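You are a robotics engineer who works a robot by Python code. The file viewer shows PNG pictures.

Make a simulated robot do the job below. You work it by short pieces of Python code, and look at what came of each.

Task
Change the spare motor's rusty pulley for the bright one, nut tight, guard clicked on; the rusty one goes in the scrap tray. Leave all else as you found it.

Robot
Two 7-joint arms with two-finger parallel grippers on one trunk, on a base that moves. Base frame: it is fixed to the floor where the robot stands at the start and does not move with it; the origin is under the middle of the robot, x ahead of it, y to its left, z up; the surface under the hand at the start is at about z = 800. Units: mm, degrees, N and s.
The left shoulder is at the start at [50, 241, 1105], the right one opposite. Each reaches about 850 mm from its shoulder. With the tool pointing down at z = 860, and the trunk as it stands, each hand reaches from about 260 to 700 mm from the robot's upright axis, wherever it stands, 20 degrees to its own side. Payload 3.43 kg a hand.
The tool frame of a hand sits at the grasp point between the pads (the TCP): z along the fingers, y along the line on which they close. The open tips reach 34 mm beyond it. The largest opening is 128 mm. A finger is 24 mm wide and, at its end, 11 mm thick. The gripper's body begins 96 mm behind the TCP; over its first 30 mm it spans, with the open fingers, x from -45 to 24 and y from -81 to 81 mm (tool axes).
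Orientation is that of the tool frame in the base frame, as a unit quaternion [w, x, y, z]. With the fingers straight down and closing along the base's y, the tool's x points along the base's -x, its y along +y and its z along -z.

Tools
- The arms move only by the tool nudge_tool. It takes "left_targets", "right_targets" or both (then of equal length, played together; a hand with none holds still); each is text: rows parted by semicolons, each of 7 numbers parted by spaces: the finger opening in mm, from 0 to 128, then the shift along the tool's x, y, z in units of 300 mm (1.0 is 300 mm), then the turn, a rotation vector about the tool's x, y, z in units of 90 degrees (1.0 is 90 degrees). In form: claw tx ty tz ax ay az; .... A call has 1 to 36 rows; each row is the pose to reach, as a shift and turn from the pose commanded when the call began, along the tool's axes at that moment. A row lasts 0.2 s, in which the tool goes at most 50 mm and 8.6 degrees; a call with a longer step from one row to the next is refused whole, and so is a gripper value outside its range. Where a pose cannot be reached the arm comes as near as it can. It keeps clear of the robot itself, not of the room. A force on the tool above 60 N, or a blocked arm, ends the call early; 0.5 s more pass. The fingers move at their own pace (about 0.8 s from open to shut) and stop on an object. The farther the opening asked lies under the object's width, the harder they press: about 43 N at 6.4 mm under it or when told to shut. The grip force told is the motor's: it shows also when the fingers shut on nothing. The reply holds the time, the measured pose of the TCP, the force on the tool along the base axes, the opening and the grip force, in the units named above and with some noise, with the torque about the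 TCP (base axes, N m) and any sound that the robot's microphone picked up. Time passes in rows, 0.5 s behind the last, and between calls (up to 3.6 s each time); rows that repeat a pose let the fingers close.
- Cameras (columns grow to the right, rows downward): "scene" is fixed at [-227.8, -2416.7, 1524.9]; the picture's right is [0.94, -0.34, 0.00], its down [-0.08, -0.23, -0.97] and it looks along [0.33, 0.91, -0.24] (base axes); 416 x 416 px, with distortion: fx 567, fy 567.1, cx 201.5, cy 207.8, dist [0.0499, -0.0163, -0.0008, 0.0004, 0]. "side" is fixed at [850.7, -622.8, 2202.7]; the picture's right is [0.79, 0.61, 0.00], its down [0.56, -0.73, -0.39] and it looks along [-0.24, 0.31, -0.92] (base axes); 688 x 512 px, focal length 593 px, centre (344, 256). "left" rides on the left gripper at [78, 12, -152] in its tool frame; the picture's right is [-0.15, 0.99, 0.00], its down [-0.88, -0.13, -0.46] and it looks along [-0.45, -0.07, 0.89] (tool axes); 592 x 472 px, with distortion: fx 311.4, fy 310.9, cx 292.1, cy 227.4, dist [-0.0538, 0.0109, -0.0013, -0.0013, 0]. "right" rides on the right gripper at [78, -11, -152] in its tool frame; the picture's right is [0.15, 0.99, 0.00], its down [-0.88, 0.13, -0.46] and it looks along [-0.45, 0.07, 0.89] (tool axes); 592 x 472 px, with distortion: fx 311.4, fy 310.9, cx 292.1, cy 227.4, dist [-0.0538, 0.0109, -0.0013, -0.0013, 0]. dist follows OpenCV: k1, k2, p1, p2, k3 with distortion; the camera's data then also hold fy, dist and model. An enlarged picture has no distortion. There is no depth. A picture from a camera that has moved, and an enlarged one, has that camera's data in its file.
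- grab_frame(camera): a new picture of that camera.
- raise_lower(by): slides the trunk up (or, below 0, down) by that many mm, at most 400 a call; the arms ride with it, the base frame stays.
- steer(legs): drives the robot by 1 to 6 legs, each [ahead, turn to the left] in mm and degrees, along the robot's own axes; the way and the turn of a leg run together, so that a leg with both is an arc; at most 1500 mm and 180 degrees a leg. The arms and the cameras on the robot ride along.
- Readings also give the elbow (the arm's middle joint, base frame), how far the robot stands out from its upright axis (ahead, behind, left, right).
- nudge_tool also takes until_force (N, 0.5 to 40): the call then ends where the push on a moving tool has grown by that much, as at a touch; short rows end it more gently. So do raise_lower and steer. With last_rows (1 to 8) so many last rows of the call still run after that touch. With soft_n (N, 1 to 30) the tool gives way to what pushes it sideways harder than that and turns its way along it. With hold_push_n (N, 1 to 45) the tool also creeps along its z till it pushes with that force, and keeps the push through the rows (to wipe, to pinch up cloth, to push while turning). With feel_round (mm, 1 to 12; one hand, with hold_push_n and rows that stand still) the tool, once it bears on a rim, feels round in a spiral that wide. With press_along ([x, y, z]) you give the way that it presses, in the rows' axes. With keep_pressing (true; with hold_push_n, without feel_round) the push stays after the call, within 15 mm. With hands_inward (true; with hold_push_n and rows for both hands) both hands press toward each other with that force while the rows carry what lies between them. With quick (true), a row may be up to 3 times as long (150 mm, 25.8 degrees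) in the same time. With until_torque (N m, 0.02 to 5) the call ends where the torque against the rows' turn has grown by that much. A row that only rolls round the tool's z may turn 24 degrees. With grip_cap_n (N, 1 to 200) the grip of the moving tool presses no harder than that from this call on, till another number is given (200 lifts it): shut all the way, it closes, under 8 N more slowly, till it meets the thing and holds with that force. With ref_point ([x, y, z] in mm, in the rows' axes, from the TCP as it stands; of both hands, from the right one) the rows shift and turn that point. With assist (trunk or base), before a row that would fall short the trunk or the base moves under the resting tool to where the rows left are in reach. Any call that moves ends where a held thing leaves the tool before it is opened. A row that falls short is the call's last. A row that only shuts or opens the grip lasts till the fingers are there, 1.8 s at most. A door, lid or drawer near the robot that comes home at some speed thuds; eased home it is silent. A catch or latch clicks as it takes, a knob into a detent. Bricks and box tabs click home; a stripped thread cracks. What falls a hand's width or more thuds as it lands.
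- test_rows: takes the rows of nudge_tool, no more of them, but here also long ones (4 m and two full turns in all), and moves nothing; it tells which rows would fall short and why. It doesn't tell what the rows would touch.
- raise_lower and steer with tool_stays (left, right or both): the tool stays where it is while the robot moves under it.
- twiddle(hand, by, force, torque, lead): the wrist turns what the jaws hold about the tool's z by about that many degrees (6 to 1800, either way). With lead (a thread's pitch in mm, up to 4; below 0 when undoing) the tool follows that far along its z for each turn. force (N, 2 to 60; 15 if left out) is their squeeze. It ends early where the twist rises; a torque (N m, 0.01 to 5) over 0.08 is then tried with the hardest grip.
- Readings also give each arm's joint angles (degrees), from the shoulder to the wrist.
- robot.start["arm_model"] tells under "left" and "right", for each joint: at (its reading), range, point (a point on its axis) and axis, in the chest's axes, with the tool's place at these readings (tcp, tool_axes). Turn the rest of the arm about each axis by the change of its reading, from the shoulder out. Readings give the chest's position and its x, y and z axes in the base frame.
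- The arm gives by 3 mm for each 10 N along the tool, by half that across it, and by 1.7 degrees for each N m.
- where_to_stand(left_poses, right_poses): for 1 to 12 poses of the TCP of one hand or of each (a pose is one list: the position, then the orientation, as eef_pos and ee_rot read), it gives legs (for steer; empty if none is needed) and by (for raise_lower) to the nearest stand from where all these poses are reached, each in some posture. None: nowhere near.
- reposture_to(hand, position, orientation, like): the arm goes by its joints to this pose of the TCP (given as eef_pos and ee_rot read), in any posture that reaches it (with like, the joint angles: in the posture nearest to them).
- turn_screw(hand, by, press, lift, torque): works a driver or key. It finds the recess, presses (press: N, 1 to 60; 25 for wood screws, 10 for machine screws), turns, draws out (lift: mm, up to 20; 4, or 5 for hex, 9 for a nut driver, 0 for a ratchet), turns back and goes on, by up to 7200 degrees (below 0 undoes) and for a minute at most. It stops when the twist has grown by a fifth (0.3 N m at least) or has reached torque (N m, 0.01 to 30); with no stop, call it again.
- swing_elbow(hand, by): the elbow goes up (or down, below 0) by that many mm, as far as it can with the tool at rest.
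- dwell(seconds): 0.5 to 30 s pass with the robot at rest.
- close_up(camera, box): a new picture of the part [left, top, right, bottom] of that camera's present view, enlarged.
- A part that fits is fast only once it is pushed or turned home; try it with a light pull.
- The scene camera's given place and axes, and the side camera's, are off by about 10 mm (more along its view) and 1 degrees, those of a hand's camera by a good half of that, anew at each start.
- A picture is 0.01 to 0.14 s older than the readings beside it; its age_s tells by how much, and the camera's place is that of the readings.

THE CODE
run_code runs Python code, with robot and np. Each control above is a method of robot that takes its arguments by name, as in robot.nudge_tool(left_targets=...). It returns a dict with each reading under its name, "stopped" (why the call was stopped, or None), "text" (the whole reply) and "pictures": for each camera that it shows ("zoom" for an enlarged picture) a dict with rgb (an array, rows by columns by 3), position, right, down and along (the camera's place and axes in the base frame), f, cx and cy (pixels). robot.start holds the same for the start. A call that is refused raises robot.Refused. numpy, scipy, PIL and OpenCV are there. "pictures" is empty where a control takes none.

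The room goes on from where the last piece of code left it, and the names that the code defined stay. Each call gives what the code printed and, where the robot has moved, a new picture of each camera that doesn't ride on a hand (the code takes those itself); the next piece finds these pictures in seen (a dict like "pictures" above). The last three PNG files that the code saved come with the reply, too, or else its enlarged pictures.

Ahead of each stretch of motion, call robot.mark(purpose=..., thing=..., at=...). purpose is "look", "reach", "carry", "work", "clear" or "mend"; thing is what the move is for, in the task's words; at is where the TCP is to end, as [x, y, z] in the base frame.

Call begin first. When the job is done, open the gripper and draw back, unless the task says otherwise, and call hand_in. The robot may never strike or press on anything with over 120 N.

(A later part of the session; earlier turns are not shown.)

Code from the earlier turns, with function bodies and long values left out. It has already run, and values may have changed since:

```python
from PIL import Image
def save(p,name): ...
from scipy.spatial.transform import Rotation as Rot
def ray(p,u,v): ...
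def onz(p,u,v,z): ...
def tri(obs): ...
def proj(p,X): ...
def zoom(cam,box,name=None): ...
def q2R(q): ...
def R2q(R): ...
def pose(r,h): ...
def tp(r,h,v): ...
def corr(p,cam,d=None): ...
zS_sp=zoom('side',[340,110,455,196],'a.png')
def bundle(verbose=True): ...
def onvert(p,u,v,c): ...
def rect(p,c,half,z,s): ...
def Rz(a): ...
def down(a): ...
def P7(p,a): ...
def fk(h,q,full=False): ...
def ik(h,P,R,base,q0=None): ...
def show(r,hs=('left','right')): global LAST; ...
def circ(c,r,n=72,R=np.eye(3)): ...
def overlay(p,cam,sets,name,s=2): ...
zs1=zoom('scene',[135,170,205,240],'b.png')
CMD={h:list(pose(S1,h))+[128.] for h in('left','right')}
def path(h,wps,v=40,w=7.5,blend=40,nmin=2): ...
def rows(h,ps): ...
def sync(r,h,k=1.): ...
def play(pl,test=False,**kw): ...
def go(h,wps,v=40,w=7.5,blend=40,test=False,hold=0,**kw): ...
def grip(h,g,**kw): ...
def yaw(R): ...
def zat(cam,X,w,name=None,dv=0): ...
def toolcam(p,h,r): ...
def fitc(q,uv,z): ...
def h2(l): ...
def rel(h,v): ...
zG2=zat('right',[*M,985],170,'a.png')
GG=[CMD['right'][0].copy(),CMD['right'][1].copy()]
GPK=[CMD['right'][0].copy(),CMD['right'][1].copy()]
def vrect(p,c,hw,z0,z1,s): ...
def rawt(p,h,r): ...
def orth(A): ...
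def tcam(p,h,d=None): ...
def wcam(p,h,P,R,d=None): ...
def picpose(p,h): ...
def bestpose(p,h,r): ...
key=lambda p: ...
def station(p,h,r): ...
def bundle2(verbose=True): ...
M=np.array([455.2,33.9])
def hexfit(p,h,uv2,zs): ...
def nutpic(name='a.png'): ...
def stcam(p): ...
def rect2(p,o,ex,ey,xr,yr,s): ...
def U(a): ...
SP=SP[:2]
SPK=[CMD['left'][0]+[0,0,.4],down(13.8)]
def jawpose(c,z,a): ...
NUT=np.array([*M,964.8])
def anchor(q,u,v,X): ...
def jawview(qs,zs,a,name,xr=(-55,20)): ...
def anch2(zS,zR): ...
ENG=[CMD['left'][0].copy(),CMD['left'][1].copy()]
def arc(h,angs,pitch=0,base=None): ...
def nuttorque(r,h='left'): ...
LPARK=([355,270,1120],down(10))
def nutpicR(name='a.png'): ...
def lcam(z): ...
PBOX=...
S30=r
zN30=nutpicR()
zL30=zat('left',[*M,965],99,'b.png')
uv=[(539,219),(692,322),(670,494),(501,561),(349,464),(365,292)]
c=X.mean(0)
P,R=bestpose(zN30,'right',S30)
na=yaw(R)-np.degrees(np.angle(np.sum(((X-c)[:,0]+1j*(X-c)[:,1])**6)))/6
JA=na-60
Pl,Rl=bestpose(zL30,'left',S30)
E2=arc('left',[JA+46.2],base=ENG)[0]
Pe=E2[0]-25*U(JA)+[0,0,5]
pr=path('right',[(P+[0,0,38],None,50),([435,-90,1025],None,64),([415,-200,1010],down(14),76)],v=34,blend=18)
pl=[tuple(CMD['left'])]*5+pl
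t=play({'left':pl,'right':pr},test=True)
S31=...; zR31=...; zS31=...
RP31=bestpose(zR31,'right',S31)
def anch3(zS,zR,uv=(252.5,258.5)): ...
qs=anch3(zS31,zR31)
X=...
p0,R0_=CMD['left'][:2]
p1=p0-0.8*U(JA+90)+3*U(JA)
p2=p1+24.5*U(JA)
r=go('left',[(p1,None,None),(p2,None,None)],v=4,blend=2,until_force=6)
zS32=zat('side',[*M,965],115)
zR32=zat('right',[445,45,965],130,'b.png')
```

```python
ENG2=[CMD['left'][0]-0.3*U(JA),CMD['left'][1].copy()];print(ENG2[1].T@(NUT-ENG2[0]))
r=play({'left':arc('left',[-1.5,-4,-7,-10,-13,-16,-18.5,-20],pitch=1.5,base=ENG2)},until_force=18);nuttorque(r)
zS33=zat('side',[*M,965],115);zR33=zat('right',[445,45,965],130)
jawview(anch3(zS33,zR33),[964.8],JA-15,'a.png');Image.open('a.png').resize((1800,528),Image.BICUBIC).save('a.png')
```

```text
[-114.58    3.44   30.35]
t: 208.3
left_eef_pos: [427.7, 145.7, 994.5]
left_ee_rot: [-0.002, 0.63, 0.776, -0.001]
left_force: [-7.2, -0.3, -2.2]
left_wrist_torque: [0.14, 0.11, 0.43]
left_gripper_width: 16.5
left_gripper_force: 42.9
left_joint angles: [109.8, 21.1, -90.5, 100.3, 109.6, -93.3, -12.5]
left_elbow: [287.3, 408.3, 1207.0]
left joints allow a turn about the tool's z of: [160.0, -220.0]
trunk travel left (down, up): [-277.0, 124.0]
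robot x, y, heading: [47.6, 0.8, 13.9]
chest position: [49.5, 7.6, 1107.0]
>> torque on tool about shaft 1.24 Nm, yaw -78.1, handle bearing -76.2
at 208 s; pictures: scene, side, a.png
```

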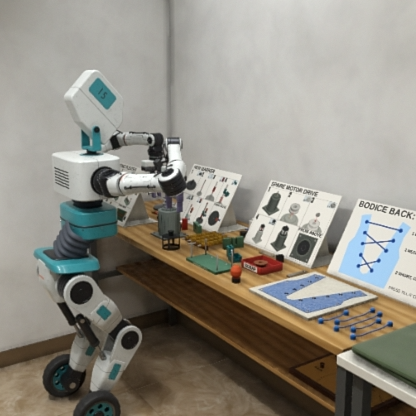

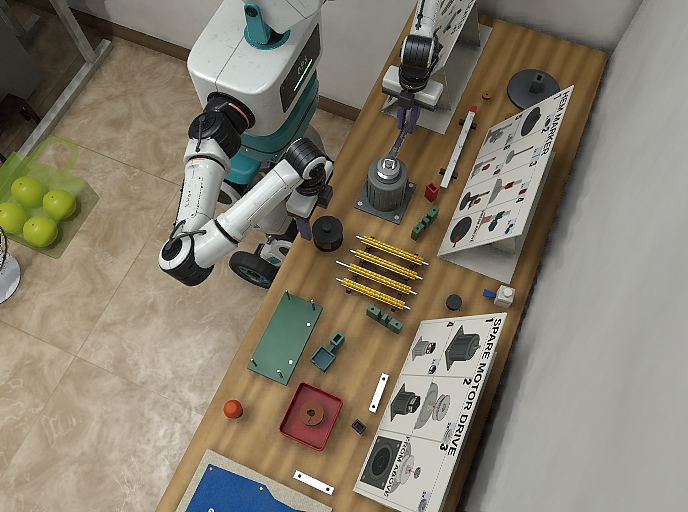

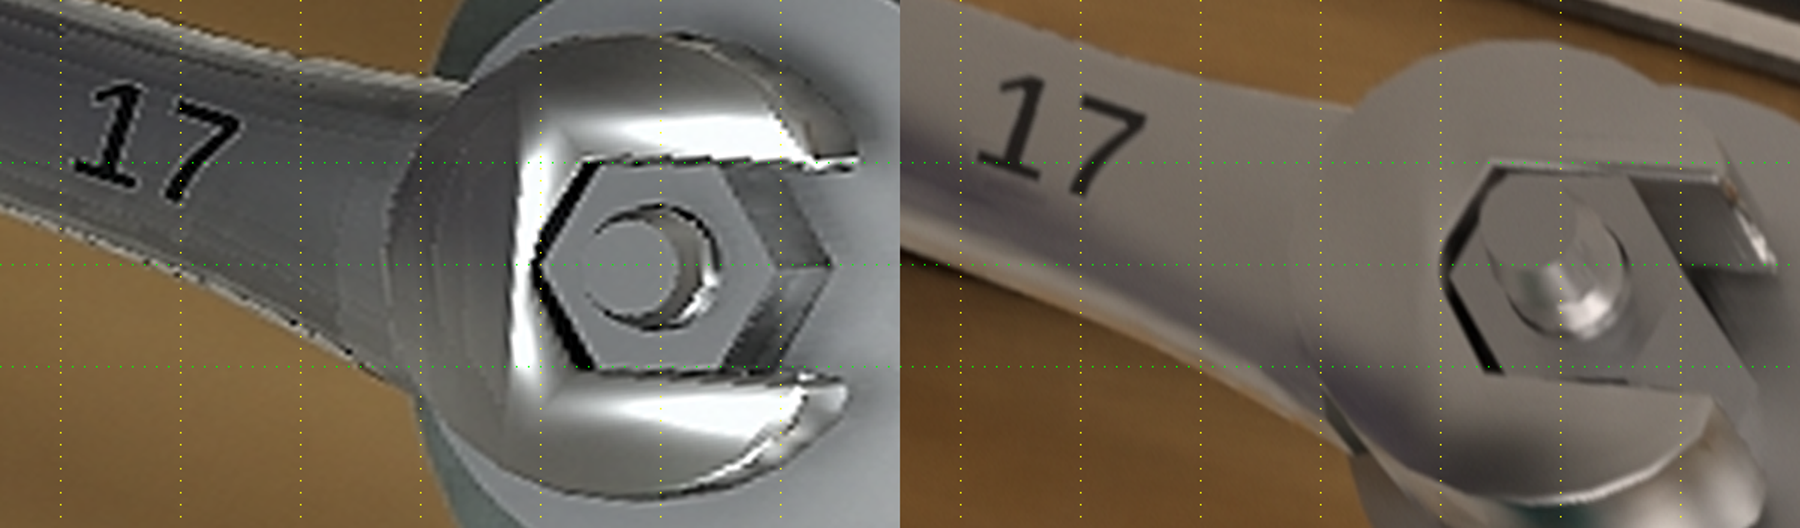

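```python
r=play({'left':arc('left',[-21.5,-24,-27,-29.5,-31],pitch=1.5,base=ENG2)},until_force=12);nuttorque(r);S34=r
zS34=zat('side',[*M,965],115);zR34=zat('right',[445,45,965],130)
jawview(anch3(zS34,zR34),[964.8],JA-25,'a.png');Image.open('a.png').resize((1800,528),Image.BICUBIC).save('a.png')
```

```text
t: 209.6
left_eef_pos: [431.1, 146.9, 994.1]
left_ee_rot: [-0.008, 0.647, 0.762, -0.011]
left_force: [-5.6, -0.2, -0.4]
left_wrist_torque: [-0.02, 0.17, 0.65]
left_gripper_width: 16.9
left_gripper_force: 42.8
left_joint angles: [108.7, 20.8, -89.9, 98.4, 109.8, -94.4, -16.4]
left_elbow: [291.0, 409.4, 1203.1]
left joints allow a turn about the tool's z of: [150.0, -220.0]
trunk travel left (down, up): [-278.0, 123.0]
robot x, y, heading: [47.8, 0.8, 13.9]
chest position: [49.5, 7.5, 1107.1]
stopped in row 4 (left hand): the force on the tool changed by as much as was asked; the commanded pose now lies on the row's line, as far along as the tool got
>> torque on tool about shaft 1.29 Nm, yaw -80.7, handle bearing -78.0
at 210 s; pictures: scene, side, a.png
```

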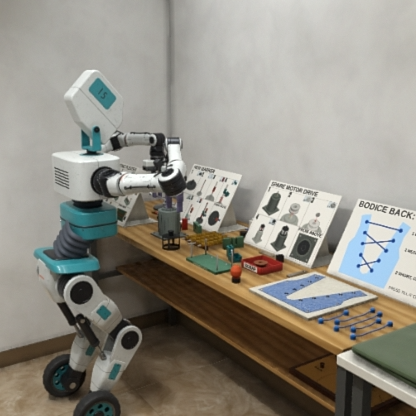

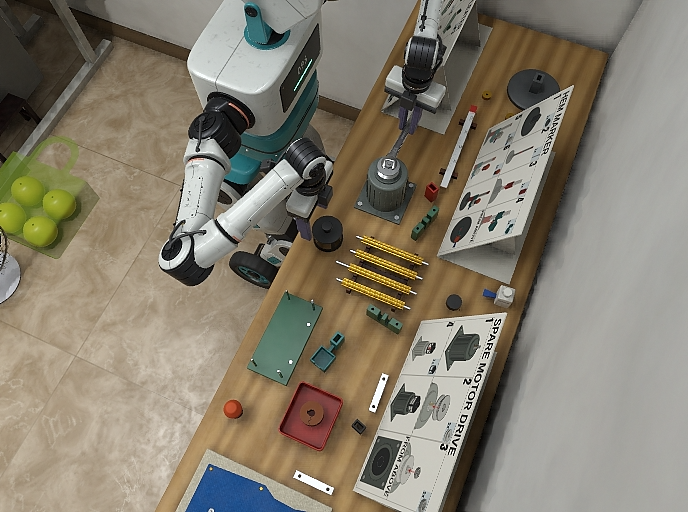

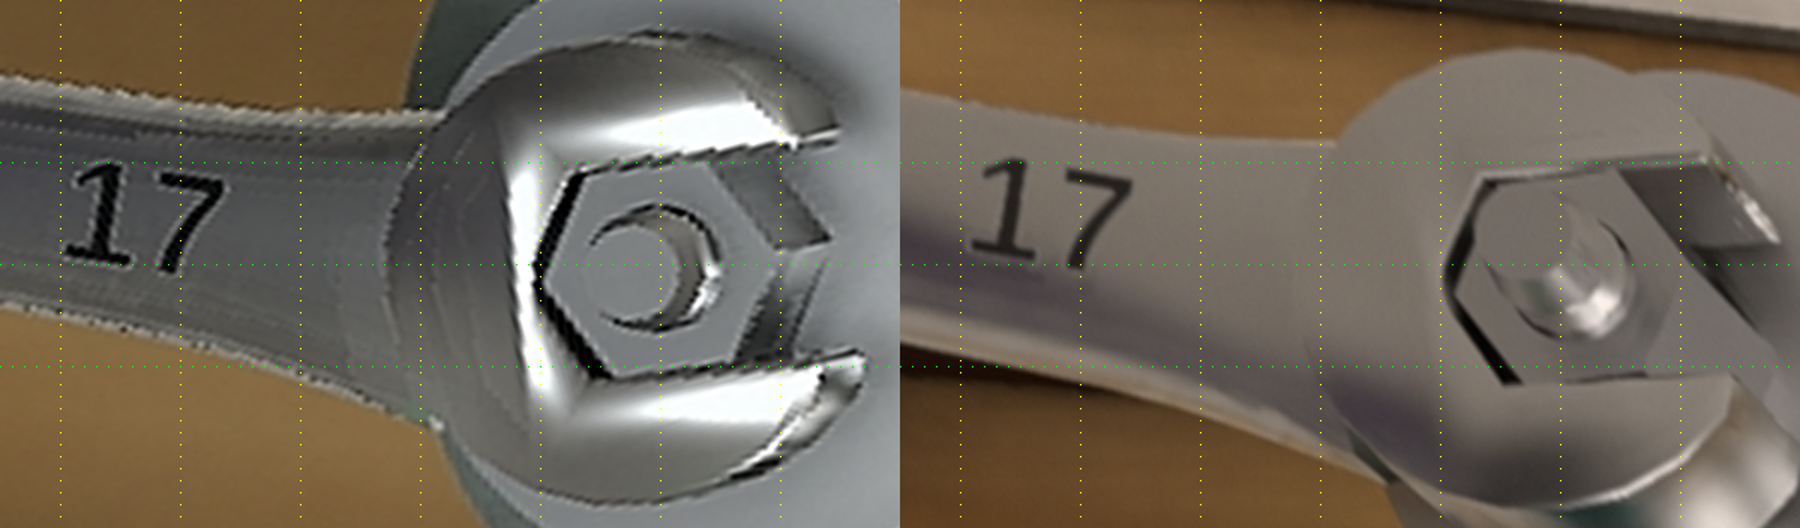

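```python
robot.mark(purpose='clear',thing='nut',at=[420,153,1025])
a_=arc('left',[-20,-18],base=ENG2);pN,RN=a_[-1][:2];u=U(JA-17)
ps=a_+[(pN-d*u+[0,0,h_],RN,0) for d,h_ in((2,.3),(6,2),(10,7),(13,15),(15,24))]
r=play({'left':ps});nuttorque(r)
zS35=zat('side',[*M,965],115,'c.png');zSp4=zoom('left',[150,0,450,240],'a.png');zR35=zat('right',[445,45,965],130,'b.png')
```

```text
t: 211.5
left_eef_pos: [419.6, 157.9, 1018.2]
left_ee_rot: [0.003, 0.626, 0.779, 0.004]
left_force: [-0.2, 1.1, -0.8]
left_wrist_torque: [0.01, 0.0, -0.04]
left_gripper_width: 16.5
left_gripper_force: 42.7
left_joint angles: [111.4, 23.5, -87.9, 101.5, 111.0, -96.2, -12.2]
left_elbow: [276.1, 420.5, 1215.1]
left joints allow a turn about the tool's z of: [160.0, -220.0]
trunk travel left (down, up): [-278.0, 123.0]
robot x, y, heading: [47.7, 0.8, 13.9]
chest position: [50.1, 7.6, 1107.1]
>> torque on tool about shaft -0.05 Nm, yaw -77.6, handle bearing -74.0
at 211 s; pictures: scene, side, c.png, a.png, b.png
```

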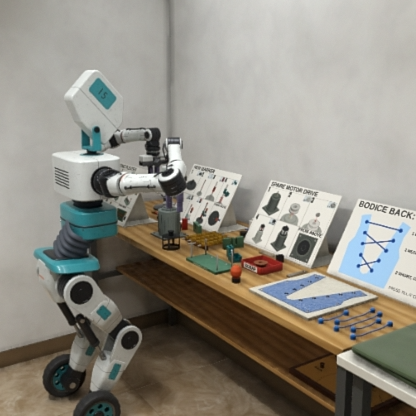

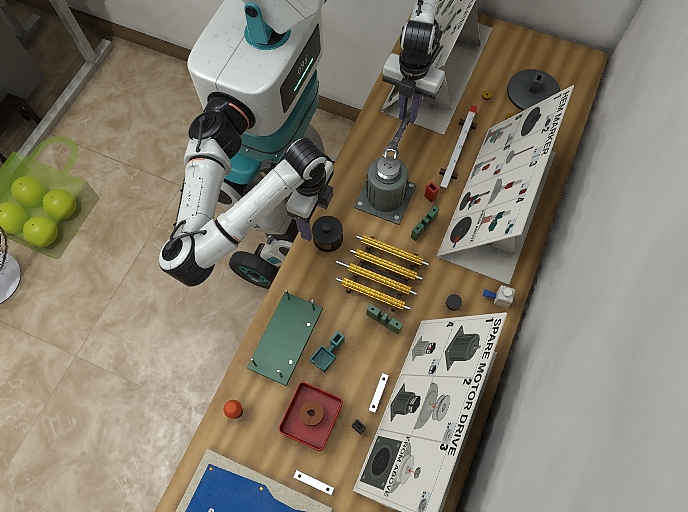

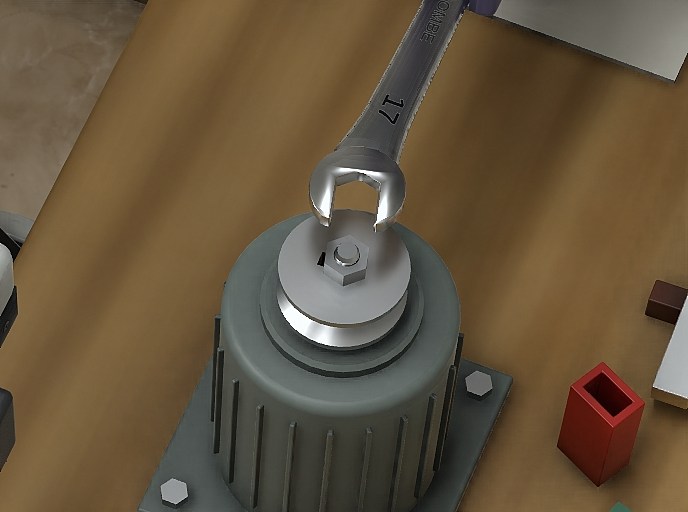

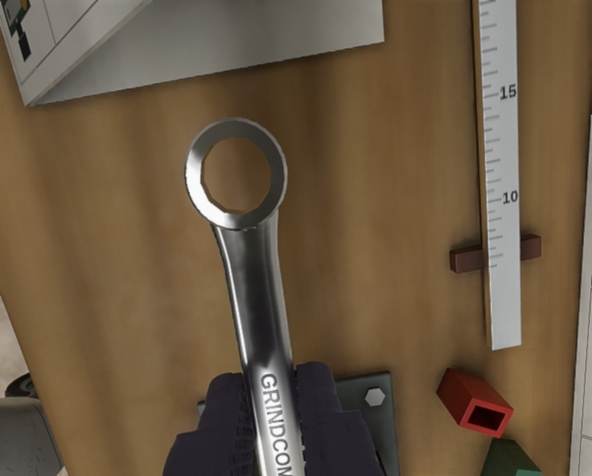

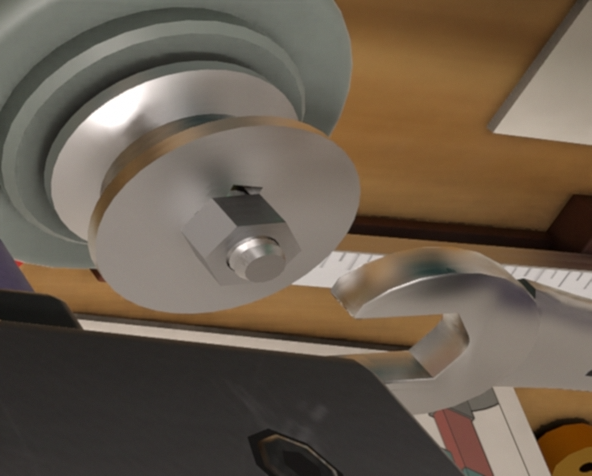

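```python
jawview(anch3(zS35,zR35),[964.8],JA-16.5,'c.png')
Rs=SPK[1]@Rot.from_euler('y',-1.5,degrees=True).as_matrix()
Pl,Rl=bestpose(zSp4,'left',LAST);CMD['left'][0],CMD['left'][1]=Pl,Rl
Pr,Rr=bestpose(zR35,'right',LAST);CMD['right'][0],CMD['right'][1]=Pr,Rr
pl=path('left',[([385,157,1015],down(-25),None),([*SPK[0][:2],950],Rs,None),([*SPK[0][:2],842],None,None)],v=32,w=7,blend=22)
pr=path('right',[([*GPK[0][:2],945],GPK[1],58),([*GPK[0][:2],891],None,54)],v=24,blend=18)
t=play({'left':pl,'right':pr},test=True)
if 'every row' in t['text']:
    robot.mark(purpose='carry',thing='spanner',at=SPK[0].tolist())
    r=play({'left':pl,'right':pr})
    if not r['stopped']: r=go('left',[(CMD['left'][0]-[0,0,12],None,None)],v=2.2,until_force=4)
    S36=r;zSp5=zoom('left',[150,0,450,240]);zs36=zat('scene',[*SP,820],80)
    Image.fromarray(np.hstack([zSp5['rgb'][:416],zs36['rgb']])).save('a.png')
    zG36=zoom('right',PBOX);overlay(zG36,'right',[],'b.png')
```

```text
19 rows: every row is in reach
t: 215.7
left_eef_pos: [369.3, 156.4, 841.2]
left_ee_rot: [0.012, -0.117, 0.993, 0.001]
left_force: [0.3, 0.0, -1.5]
left_wrist_torque: [-0.03, 0.01, 0.0]
left_gripper_width: 16.5
left_gripper_force: 43.2
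left_joint angles: [107.3, 23.8, -113.4, 120.3, 94.5, -68.2, 92.1]
left_elbow: [286.8, 422.3, 1186.1]
right_eef_pos: [410.6, -156.0, 890.7]
right_ee_rot: [-0.001, -0.122, 0.992, 0.003]
right_force: [0.4, -0.1, 0.4]
right_wrist_torque: [0.01, 0.0, 0.01]
right_gripper_width: 53.5
right_gripper_force: 0.0
right_joint angles: [92.5, 67.5, -88.1, 136.9, -86.1, 91.9, -110.4]
right_elbow: [356.7, -455.1, 1112.3]
left joints allow a turn about the tool's z of: [260.0, -80.0]
right joints allow a turn about the tool's z of: [280.0, -60.0]
trunk travel left (down, up): [-278.0, 123.0]
robot x, y, heading: [47.7, 0.8, 13.9]
chest position: [50.0, 7.6, 1107.7]
t: 217.6
left_eef_pos: [368.2, 156.7, 833.1]
left_ee_rot: [0.011, -0.118, 0.993, 0.0]
left_force: [-0.1, 0.5, -0.5]
left_wrist_torque: [0.01, 0.04, 0.01]
left_gripper_width: 16.5
left_gripper_force: 42.9
left_joint angles: [107.2, 23.2, -114.7, 119.9, 94.4, -67.0, 91.9]
left_elbow: [286.0, 422.7, 1184.6]
left joints allow a turn about the tool's z of: [260.0, -80.0]
trunk travel left (down, up): [-278.0, 123.0]
robot x, y, heading: [47.7, 0.8, 13.9]
chest position: [50.0, 7.6, 1106.9]
stopped in row 7 (left hand): the force on the tool changed by as much as was asked; the commanded pose now lies on the row's line, as far along as the tool got
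at 218 s; pictures: scene, side, c.png, a.png, b.png
```

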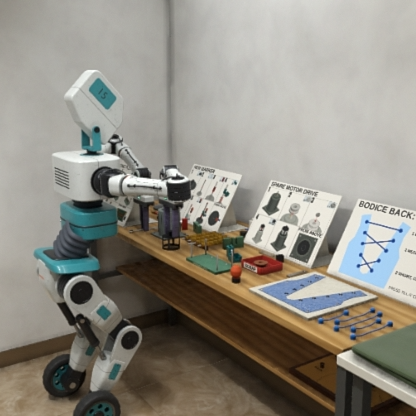

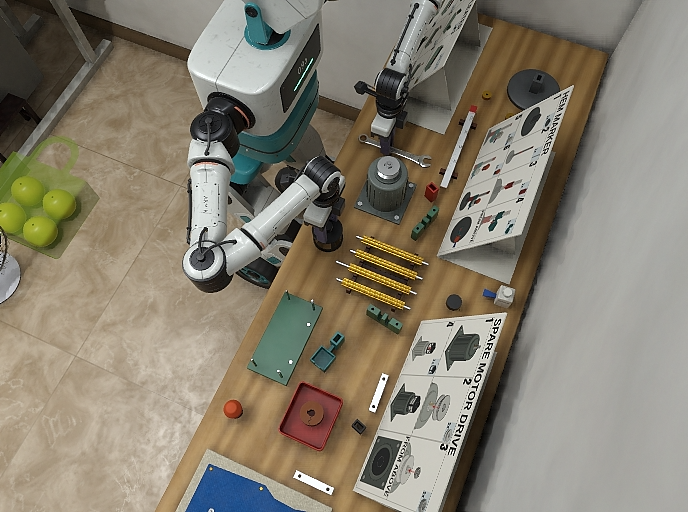

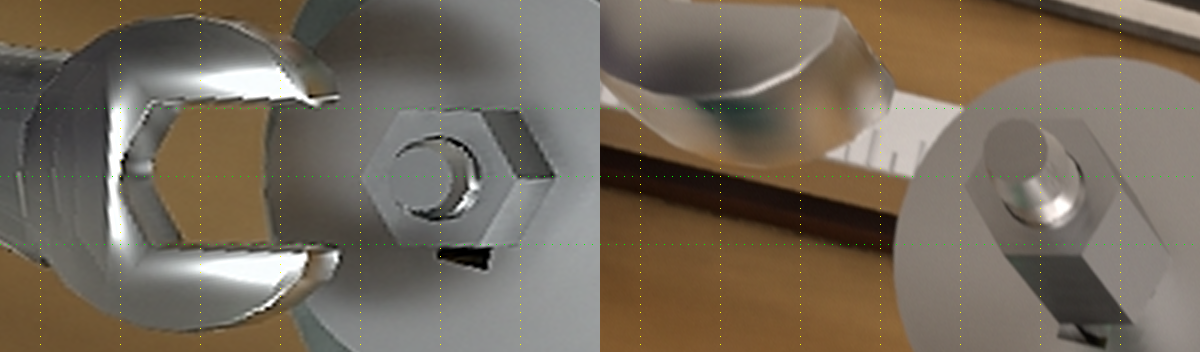

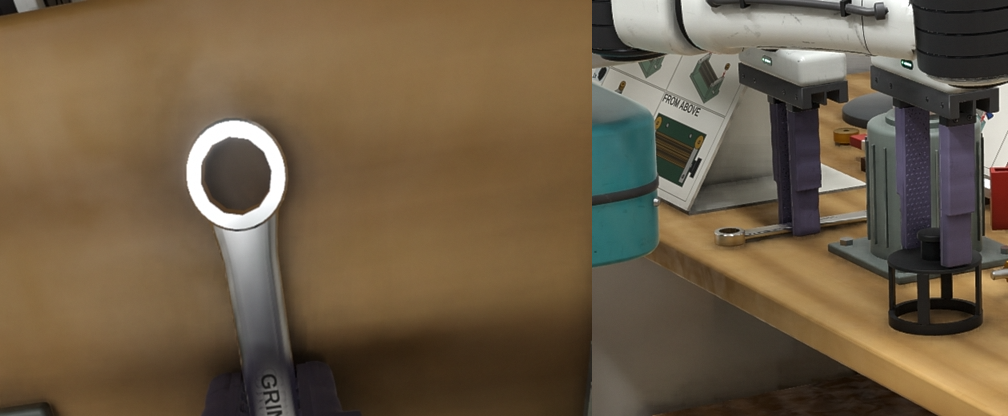

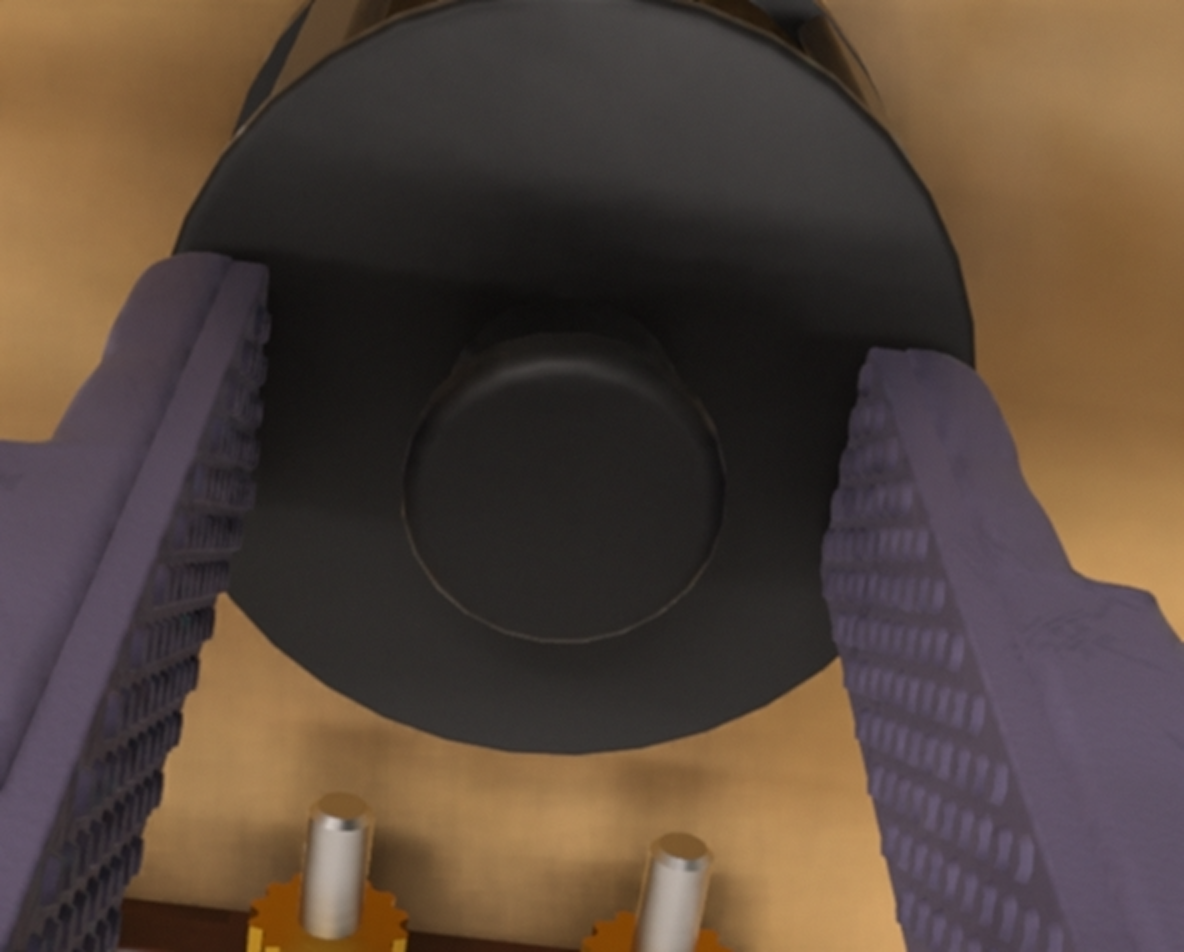

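```python
q0=tcam(zG2,'right');q=tcam(zG36,'right')
g0=fitc(q0,[(92,205),(504,212),(298,24.5),(300,404),(450,84),(145,86)],35.5);print(g0)
for zz in (35.5,36.5,37.5): print(zz,fitc(q,h2([(975,335),(177,250),(570,754),(228,595),(835,657),(870,118),(290,90)]),zz))
c=fitc(q,h2([(975,335),(177,250),(570,754),(228,595),(835,657),(870,118),(290,90)]),36.5)[0]
pg=rel('right',(c[0]-g0[0][0],c[1]-g0[0][1],1.2));Rg=CMD['right'][1]
p0,R0_=CMD['left'][:2]
robot.mark(purpose='reach',thing='guard',at=pg.tolist())
r=play({'left':[(p0+[0,0,.3],R0_,36)]*3,'right':[(pg,Rg,40),(pg,Rg,0),(pg,Rg,0)]});S37=r
zG37=zoom('right',PBOX)
Pr,Rr=bestpose(zG37,'right',r);CMD['right'][0]=Pr
pl=path('left',[([*p0[:2],1010],down(13),44),([358,190,1118],down(11),60),(*LPARK,70)],v=38,blend=22)
pr=path('right',[([*Pr[:2],1020],None,None),([425,-100,1098],None,None),([455.4,33.9,1098],GG[1],None),([455.4,33.9,1072],None,None)],v=34,blend=20)
pr=[tuple(CMD['right'])]*3+pr
t=play({'left':pl,'right':pr},test=True)
if 'every row' in t['text'] and 24<r['right_gripper_width']<29:
    robot.mark(purpose='carry',thing='guard',at=[455.4,33.9,1016])
    r=play({'left':pl,'right':pr});S38=r
    zG38=zoom('right',[190,100,404,290]);Pr,Rr=bestpose(zG38,'right',r);print(Pr,Rr[:,2])
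    save(zG38,'a.png');zL38=zat('left',[*M,985],150,'b.png');zs38=zoom('scene',[135,160,205,230],'c.png')
```

```text
(array([ 1.18, -0.1 , 38.44]), np.float64(0.14644791555394399))
35.5 (array([ 1.53,  0.75, 38.33]), np.float64(0.15847079003610645))
36.5 (array([ 1.11,  0.81, 38.54]), np.float64(0.1593578583734662))
37.5 (array([ 0.7 ,  0.87, 38.74]), np.float64(0.16024534525909176))
t: 218.8
left_eef_pos: [368.1, 156.7, 833.4]
left_ee_rot: [0.014, -0.117, 0.993, -0.002]
left_force: [0.5, -0.7, 1.0]
left_mean force: [0.77, -0.5, 0.83]
left_wrist_torque: [-0.01, -0.01, 0.02]
left_gripper_width: 35.2
left_gripper_force: 0.1
left_joint angles: [107.3, 23.5, -114.8, 120.4, 93.7, -66.7, 92.4]
left_elbow: [287.2, 425.4, 1183.1]
right_eef_pos: [411.4, -154.6, 889.7]
right_ee_rot: [-0.001, -0.122, 0.992, 0.003]
right_force: [0.2, -0.1, 0.0]
right_mean force: [0.39, 0.47, -0.3]
right_wrist_torque: [-0.01, 0.01, 0.0]
right_gripper_width: 25.6
right_gripper_force: 43.7
right_joint angles: [92.4, 67.2, -88.1, 136.9, -86.1, 91.9, -110.2]
right_elbow: [357.9, -453.1, 1116.2]
left joints allow a turn about the tool's z of: [260.0, -80.0]
right joints allow a turn about the tool's z of: [280.0, -60.0]
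trunk travel left (down, up): [-278.0, 123.0]
robot x, y, heading: [47.7, 0.8, 13.9]
chest position: [50.0, 7.5, 1106.9]
17 rows: every row is in reach
t: 222.7
left_eef_pos: [354.7, 268.9, 1120.8]
left_ee_rot: [0.002, -0.088, 0.996, 0.003]
left_force: [0.7, -0.7, 1.1]
left_wrist_torque: [-0.04, -0.01, -0.02]
left_gripper_width: 69.4
left_gripper_force: 0.1
left_joint angles: [130.4, 42.6, -91.6, 105.2, 126.0, -106.3, 63.5]
left_elbow: [171.3, 487.2, 1261.6]
right_eef_pos: [455.5, 33.3, 1071.8]
right_ee_rot: [-0.001, -0.122, 0.992, 0.003]
right_force: [-0.2, -0.5, -0.2]
right_wrist_torque: [0.03, 0.04, 0.01]
right_gripper_width: 25.6
right_gripper_force: 43.1
right_joint angles: [118.5, 24.6, -88.1, 96.2, -62.2, 100.0, -105.4]
right_elbow: [433.1, -259.6, 1242.5]
left joints allow a turn about the tool's z of: [240.0, -130.0]
right joints allow a turn about the tool's z of: [310.0, -70.0]
trunk travel left (down, up): [-278.0, 123.0]
robot x, y, heading: [47.7, 0.8, 13.9]
chest position: [49.7, 7.0, 1106.9]
[ 455.74   33.28 1072.3 ] [-0.    0.01 -1.  ]
at 223 s; pictures: scene, side, a.png, b.png, c.png
```

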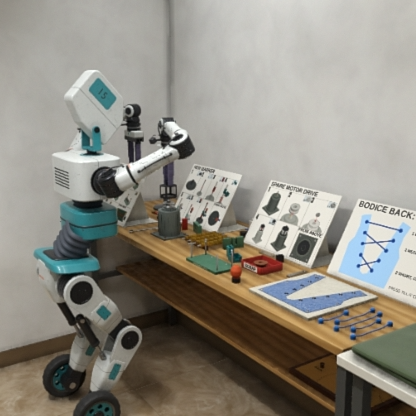

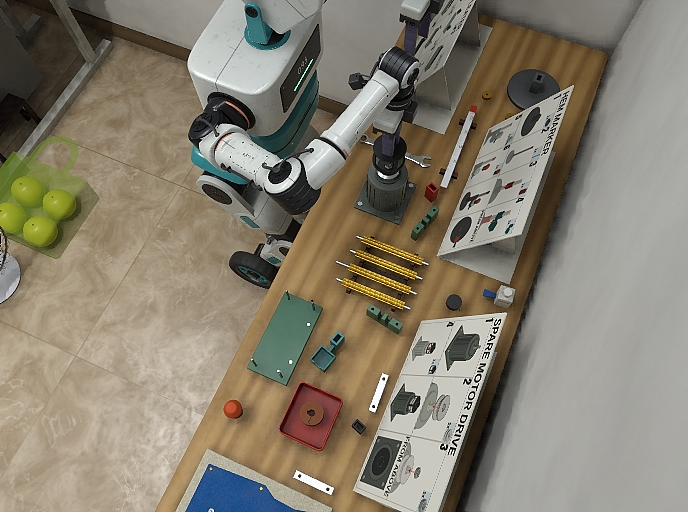

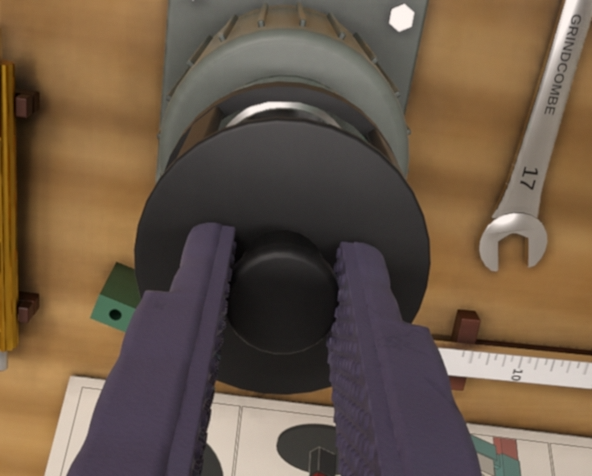

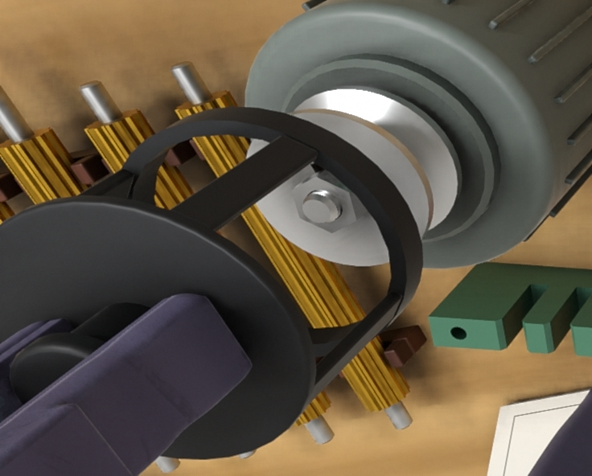

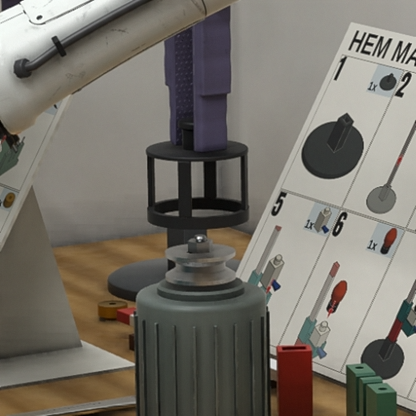

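```python
CMD['right'][0],CMD['right'][1]=Pr,Rr
r=go('right',[([456.2,33.9,1026],down(14),None)],v=12);S39=r
zG39=zoom('right',[190,90,404,280]);Pr,Rr=bestpose(zG39,'right',r);print(Pr,Rr[:,2])
zL39=zat('left',[*M,945],130);zs39=zoom('scene',[135,170,205,240]);zS39=zat('side',[*M,965],115,'c.png')
overlay(zL39,'left',[],'a.png')
Image.fromarray(np.hstack([vrect(corr(z_,'scene'),M,52,905,1005,6) for z_ in (zs1,zs39)])).save('b.png')
```

```text
t: 224.4
right_eef_pos: [455.5, 34.9, 1025.6]
right_ee_rot: [0.002, -0.121, 0.993, 0.0]
right_force: [-0.1, 0.5, -0.5]
right_wrist_torque: [0.0, -0.03, -0.02]
right_gripper_width: 25.6
right_gripper_force: 43.3
right_joint angles: [114.3, 25.6, -90.3, 101.3, -66.8, 95.4, -103.2]
right_elbow: [440.8, -262.3, 1225.2]
right joints allow a turn about the tool's z of: [310.0, -70.0]
trunk travel left (down, up): [-278.0, 123.0]
robot x, y, heading: [47.7, 0.8, 13.9]
chest position: [49.7, 7.0, 1106.9]
[ 455.93   34.99 1025.48] [ 0.01  0.   -1.  ]
at 224 s; pictures: scene, side, c.png, a.png, b.png
```

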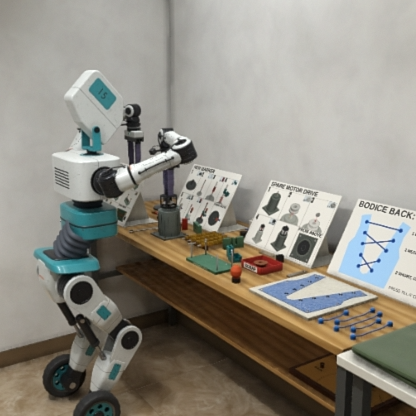

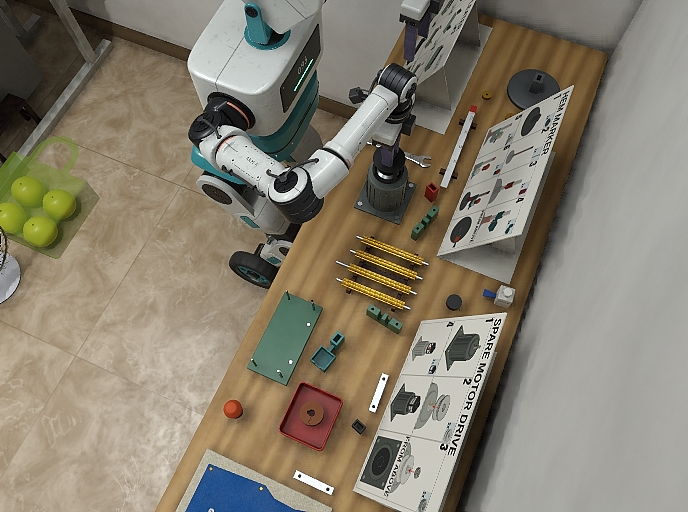

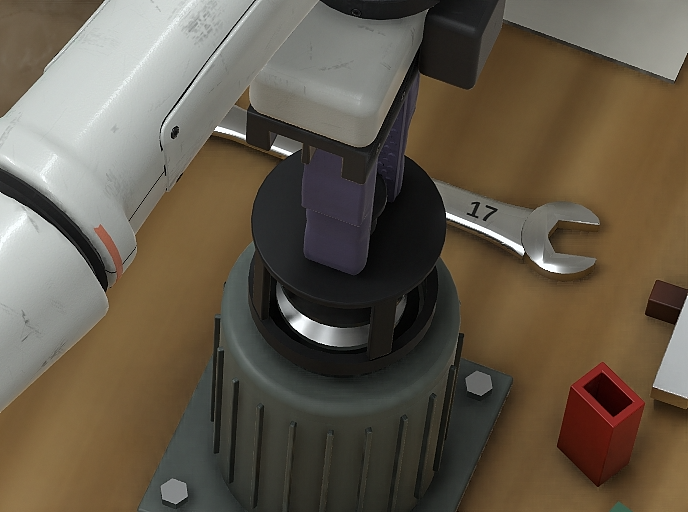

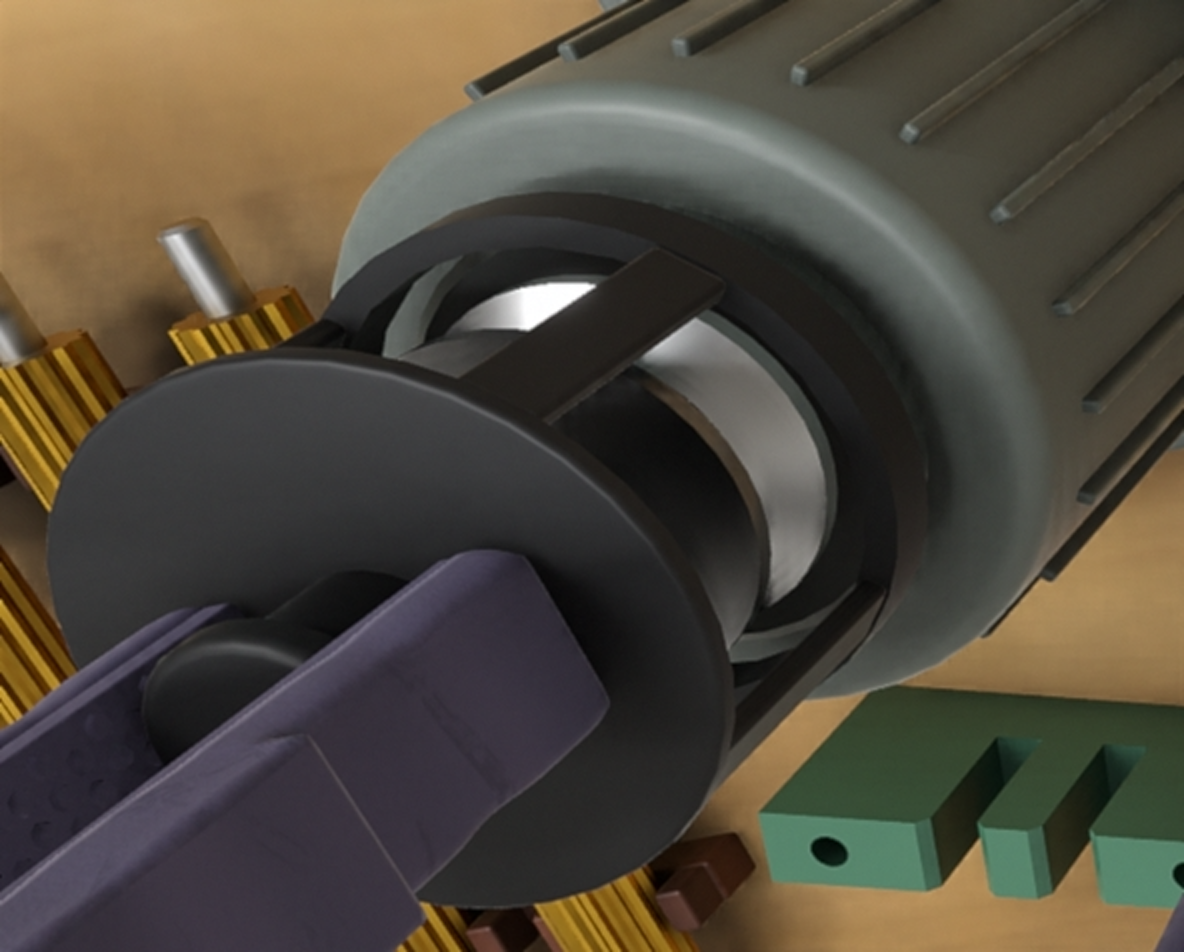

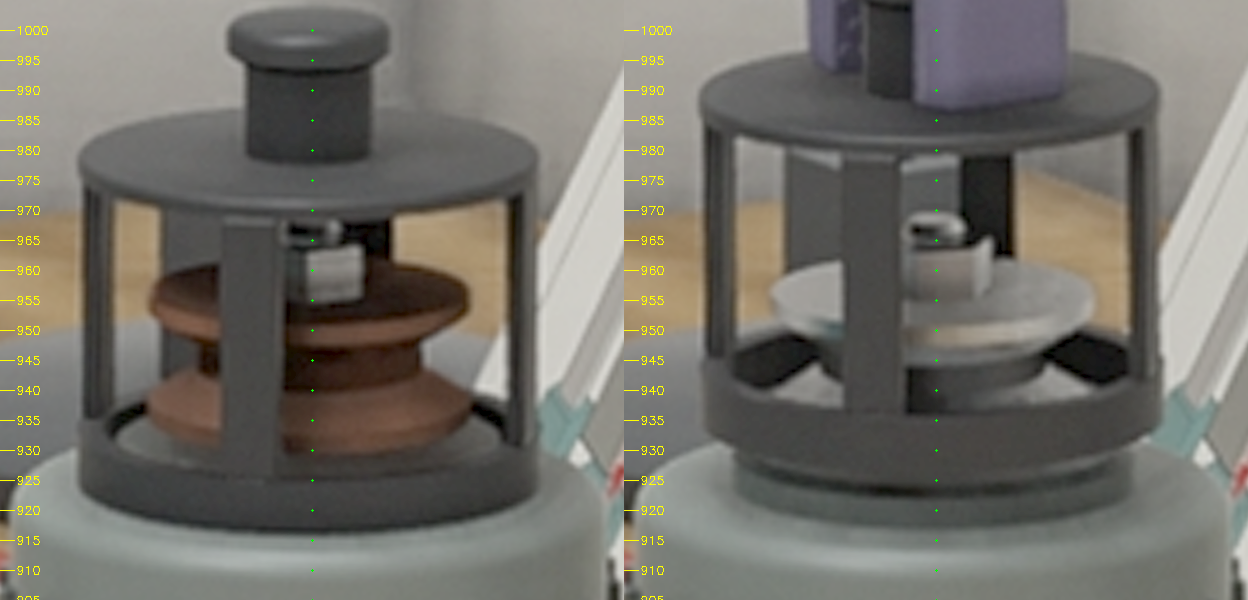

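```python
a0=fitc(corr(zS_sp,'side'),[(198.5,303),(392,300),(296,220),(296,387)],979.5)[0]
a1=fitc(corr(zS39,'side'),[(251.5,222),(446,220),(348,307),(410,157),(285,159)],989.2)[0];print(a0,a1)
dy=float(np.clip(a0[1]-a1[1],-1,1))*.7
p0,R=CMD['right'][:2];p1=p0+[0,dy,-1.5]
robot.mark(purpose='work',thing='guard',at=[p1[0],p1[1],1016])
r=play({'right':[(p1-[0,0,z_],R,0) for z_ in (0,2,4,6,8,10,12,14,15.5)]},until_force=30);S40=r
zs40=zoom('scene',[135,170,205,240])
Image.fromarray(np.hstack([vrect(corr(z_,'scene'),M,52,905,1005,6) for z_ in (zs1,zs40)])).save('b.png')
```

```text
[455.77  33.13  38.88] [454.92  33.53  38.92]
t: 226.5
right_eef_pos: [456.7, 33.3, 1014.4]
right_ee_rot: [0.003, -0.122, 0.993, 0.001]
right_force: [2.9, -1.0, 12.4]
right_wrist_torque: [0.08, 0.09, 0.03]
right_gripper_width: 25.6
right_gripper_force: 43.2
right_joint angles: [113.7, 26.0, -91.7, 102.2, -67.6, 93.7, -103.2]
right_elbow: [441.6, -266.1, 1224.3]
right joints allow a turn about the tool's z of: [310.0, -70.0]
trunk travel left (down, up): [-278.0, 123.0]
robot x, y, heading: [47.7, 0.8, 13.9]
chest position: [50.4, 5.3, 1107.9]
heard: snap
at 227 s; pictures: scene, side, b.png
```

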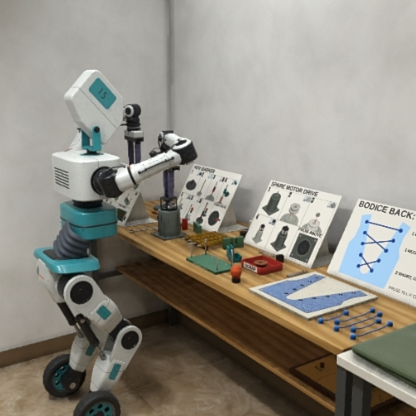

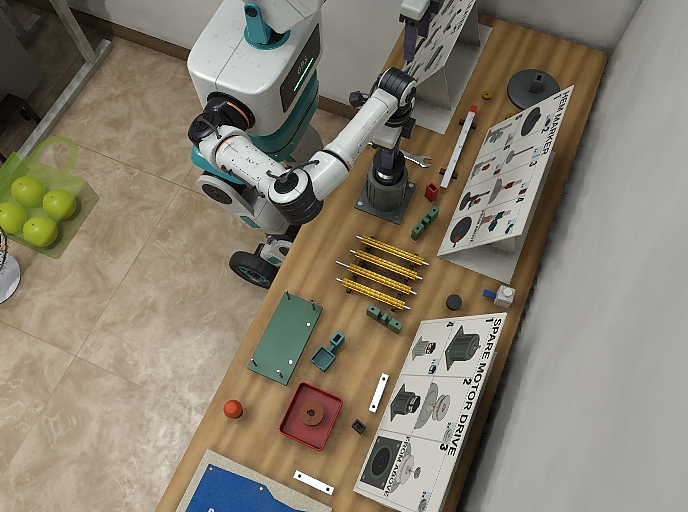

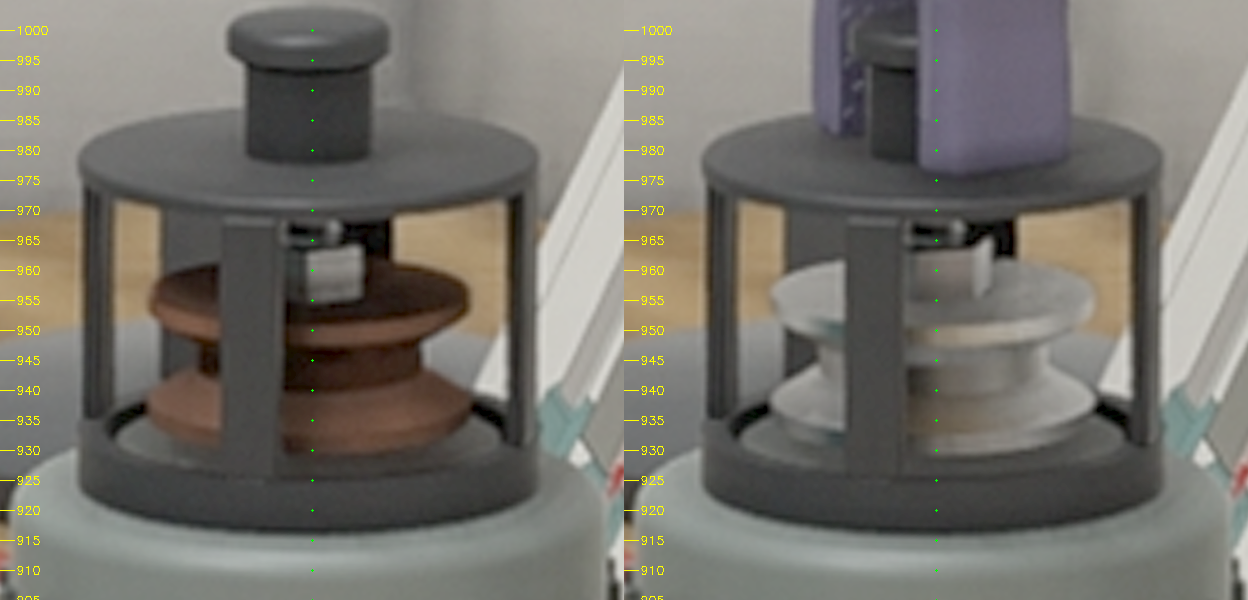

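```python
p0,R=CMD['right'][:2]
r=play({'right':[(p0+[0,0,z_],R,0) for z_ in (2,4,5.5,6.3)]})
```

```text
t: 227.4
right_eef_pos: [456.8, 33.3, 1014.5]
right_ee_rot: [0.003, -0.122, 0.993, 0.001]
right_force: [3.1, 0.1, -0.2]
right_wrist_torque: [0.26, -0.04, 0.01]
right_gripper_width: 25.6
right_gripper_force: 43.2
right_joint angles: [113.8, 26.0, -91.6, 102.3, -67.5, 93.7, -103.1]
right_elbow: [441.6, -266.1, 1224.3]
right joints allow a turn about the tool's z of: [310.0, -70.0]
trunk travel left (down, up): [-278.0, 123.0]
robot x, y, heading: [47.7, 0.8, 13.9]
chest position: [50.9, 5.5, 1107.6]
at 227 s; pictures: scene, side
```

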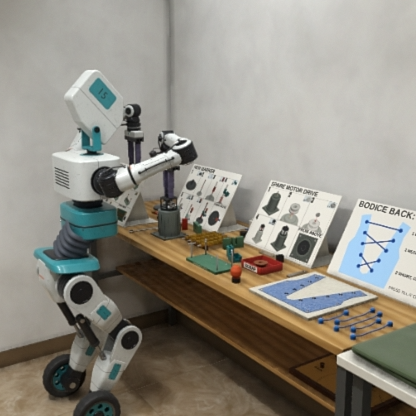

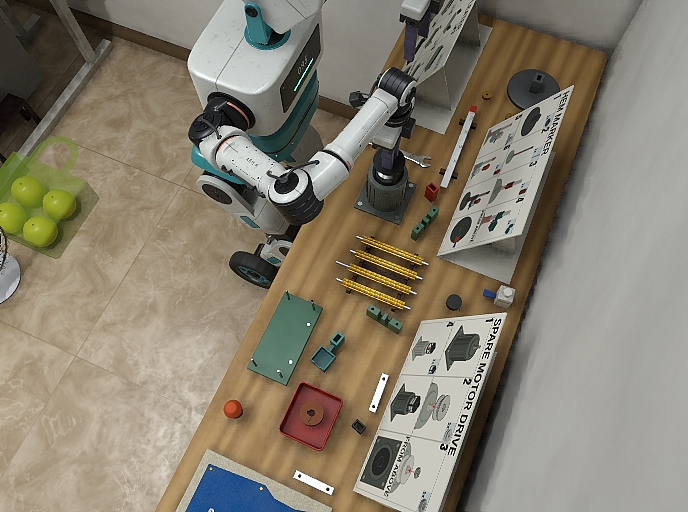

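```python
p0,R=CMD['right'][:2]
r=play({'right':[(p0+[0,0,z_],R,0) for z_ in (.9,1.7)]})
```

```text
t: 227.9
right_eef_pos: [456.8, 33.3, 1014.5]
right_ee_rot: [0.003, -0.122, 0.993, 0.002]
right_force: [2.1, 1.8, -5.2]
right_wrist_torque: [0.31, -0.03, 0.02]
right_gripper_width: 25.6
right_gripper_force: 43.1
right_joint angles: [113.8, 26.0, -91.6, 102.3, -67.5, 93.8, -103.2]
right_elbow: [441.6, -266.1, 1224.3]
right joints allow a turn about the tool's z of: [310.0, -70.0]
trunk travel left (down, up): [-278.0, 123.0]
robot x, y, heading: [47.6, 0.8, 13.9]
chest position: [50.0, 6.4, 1106.9]
at 228 s; pictures: scene, side
```

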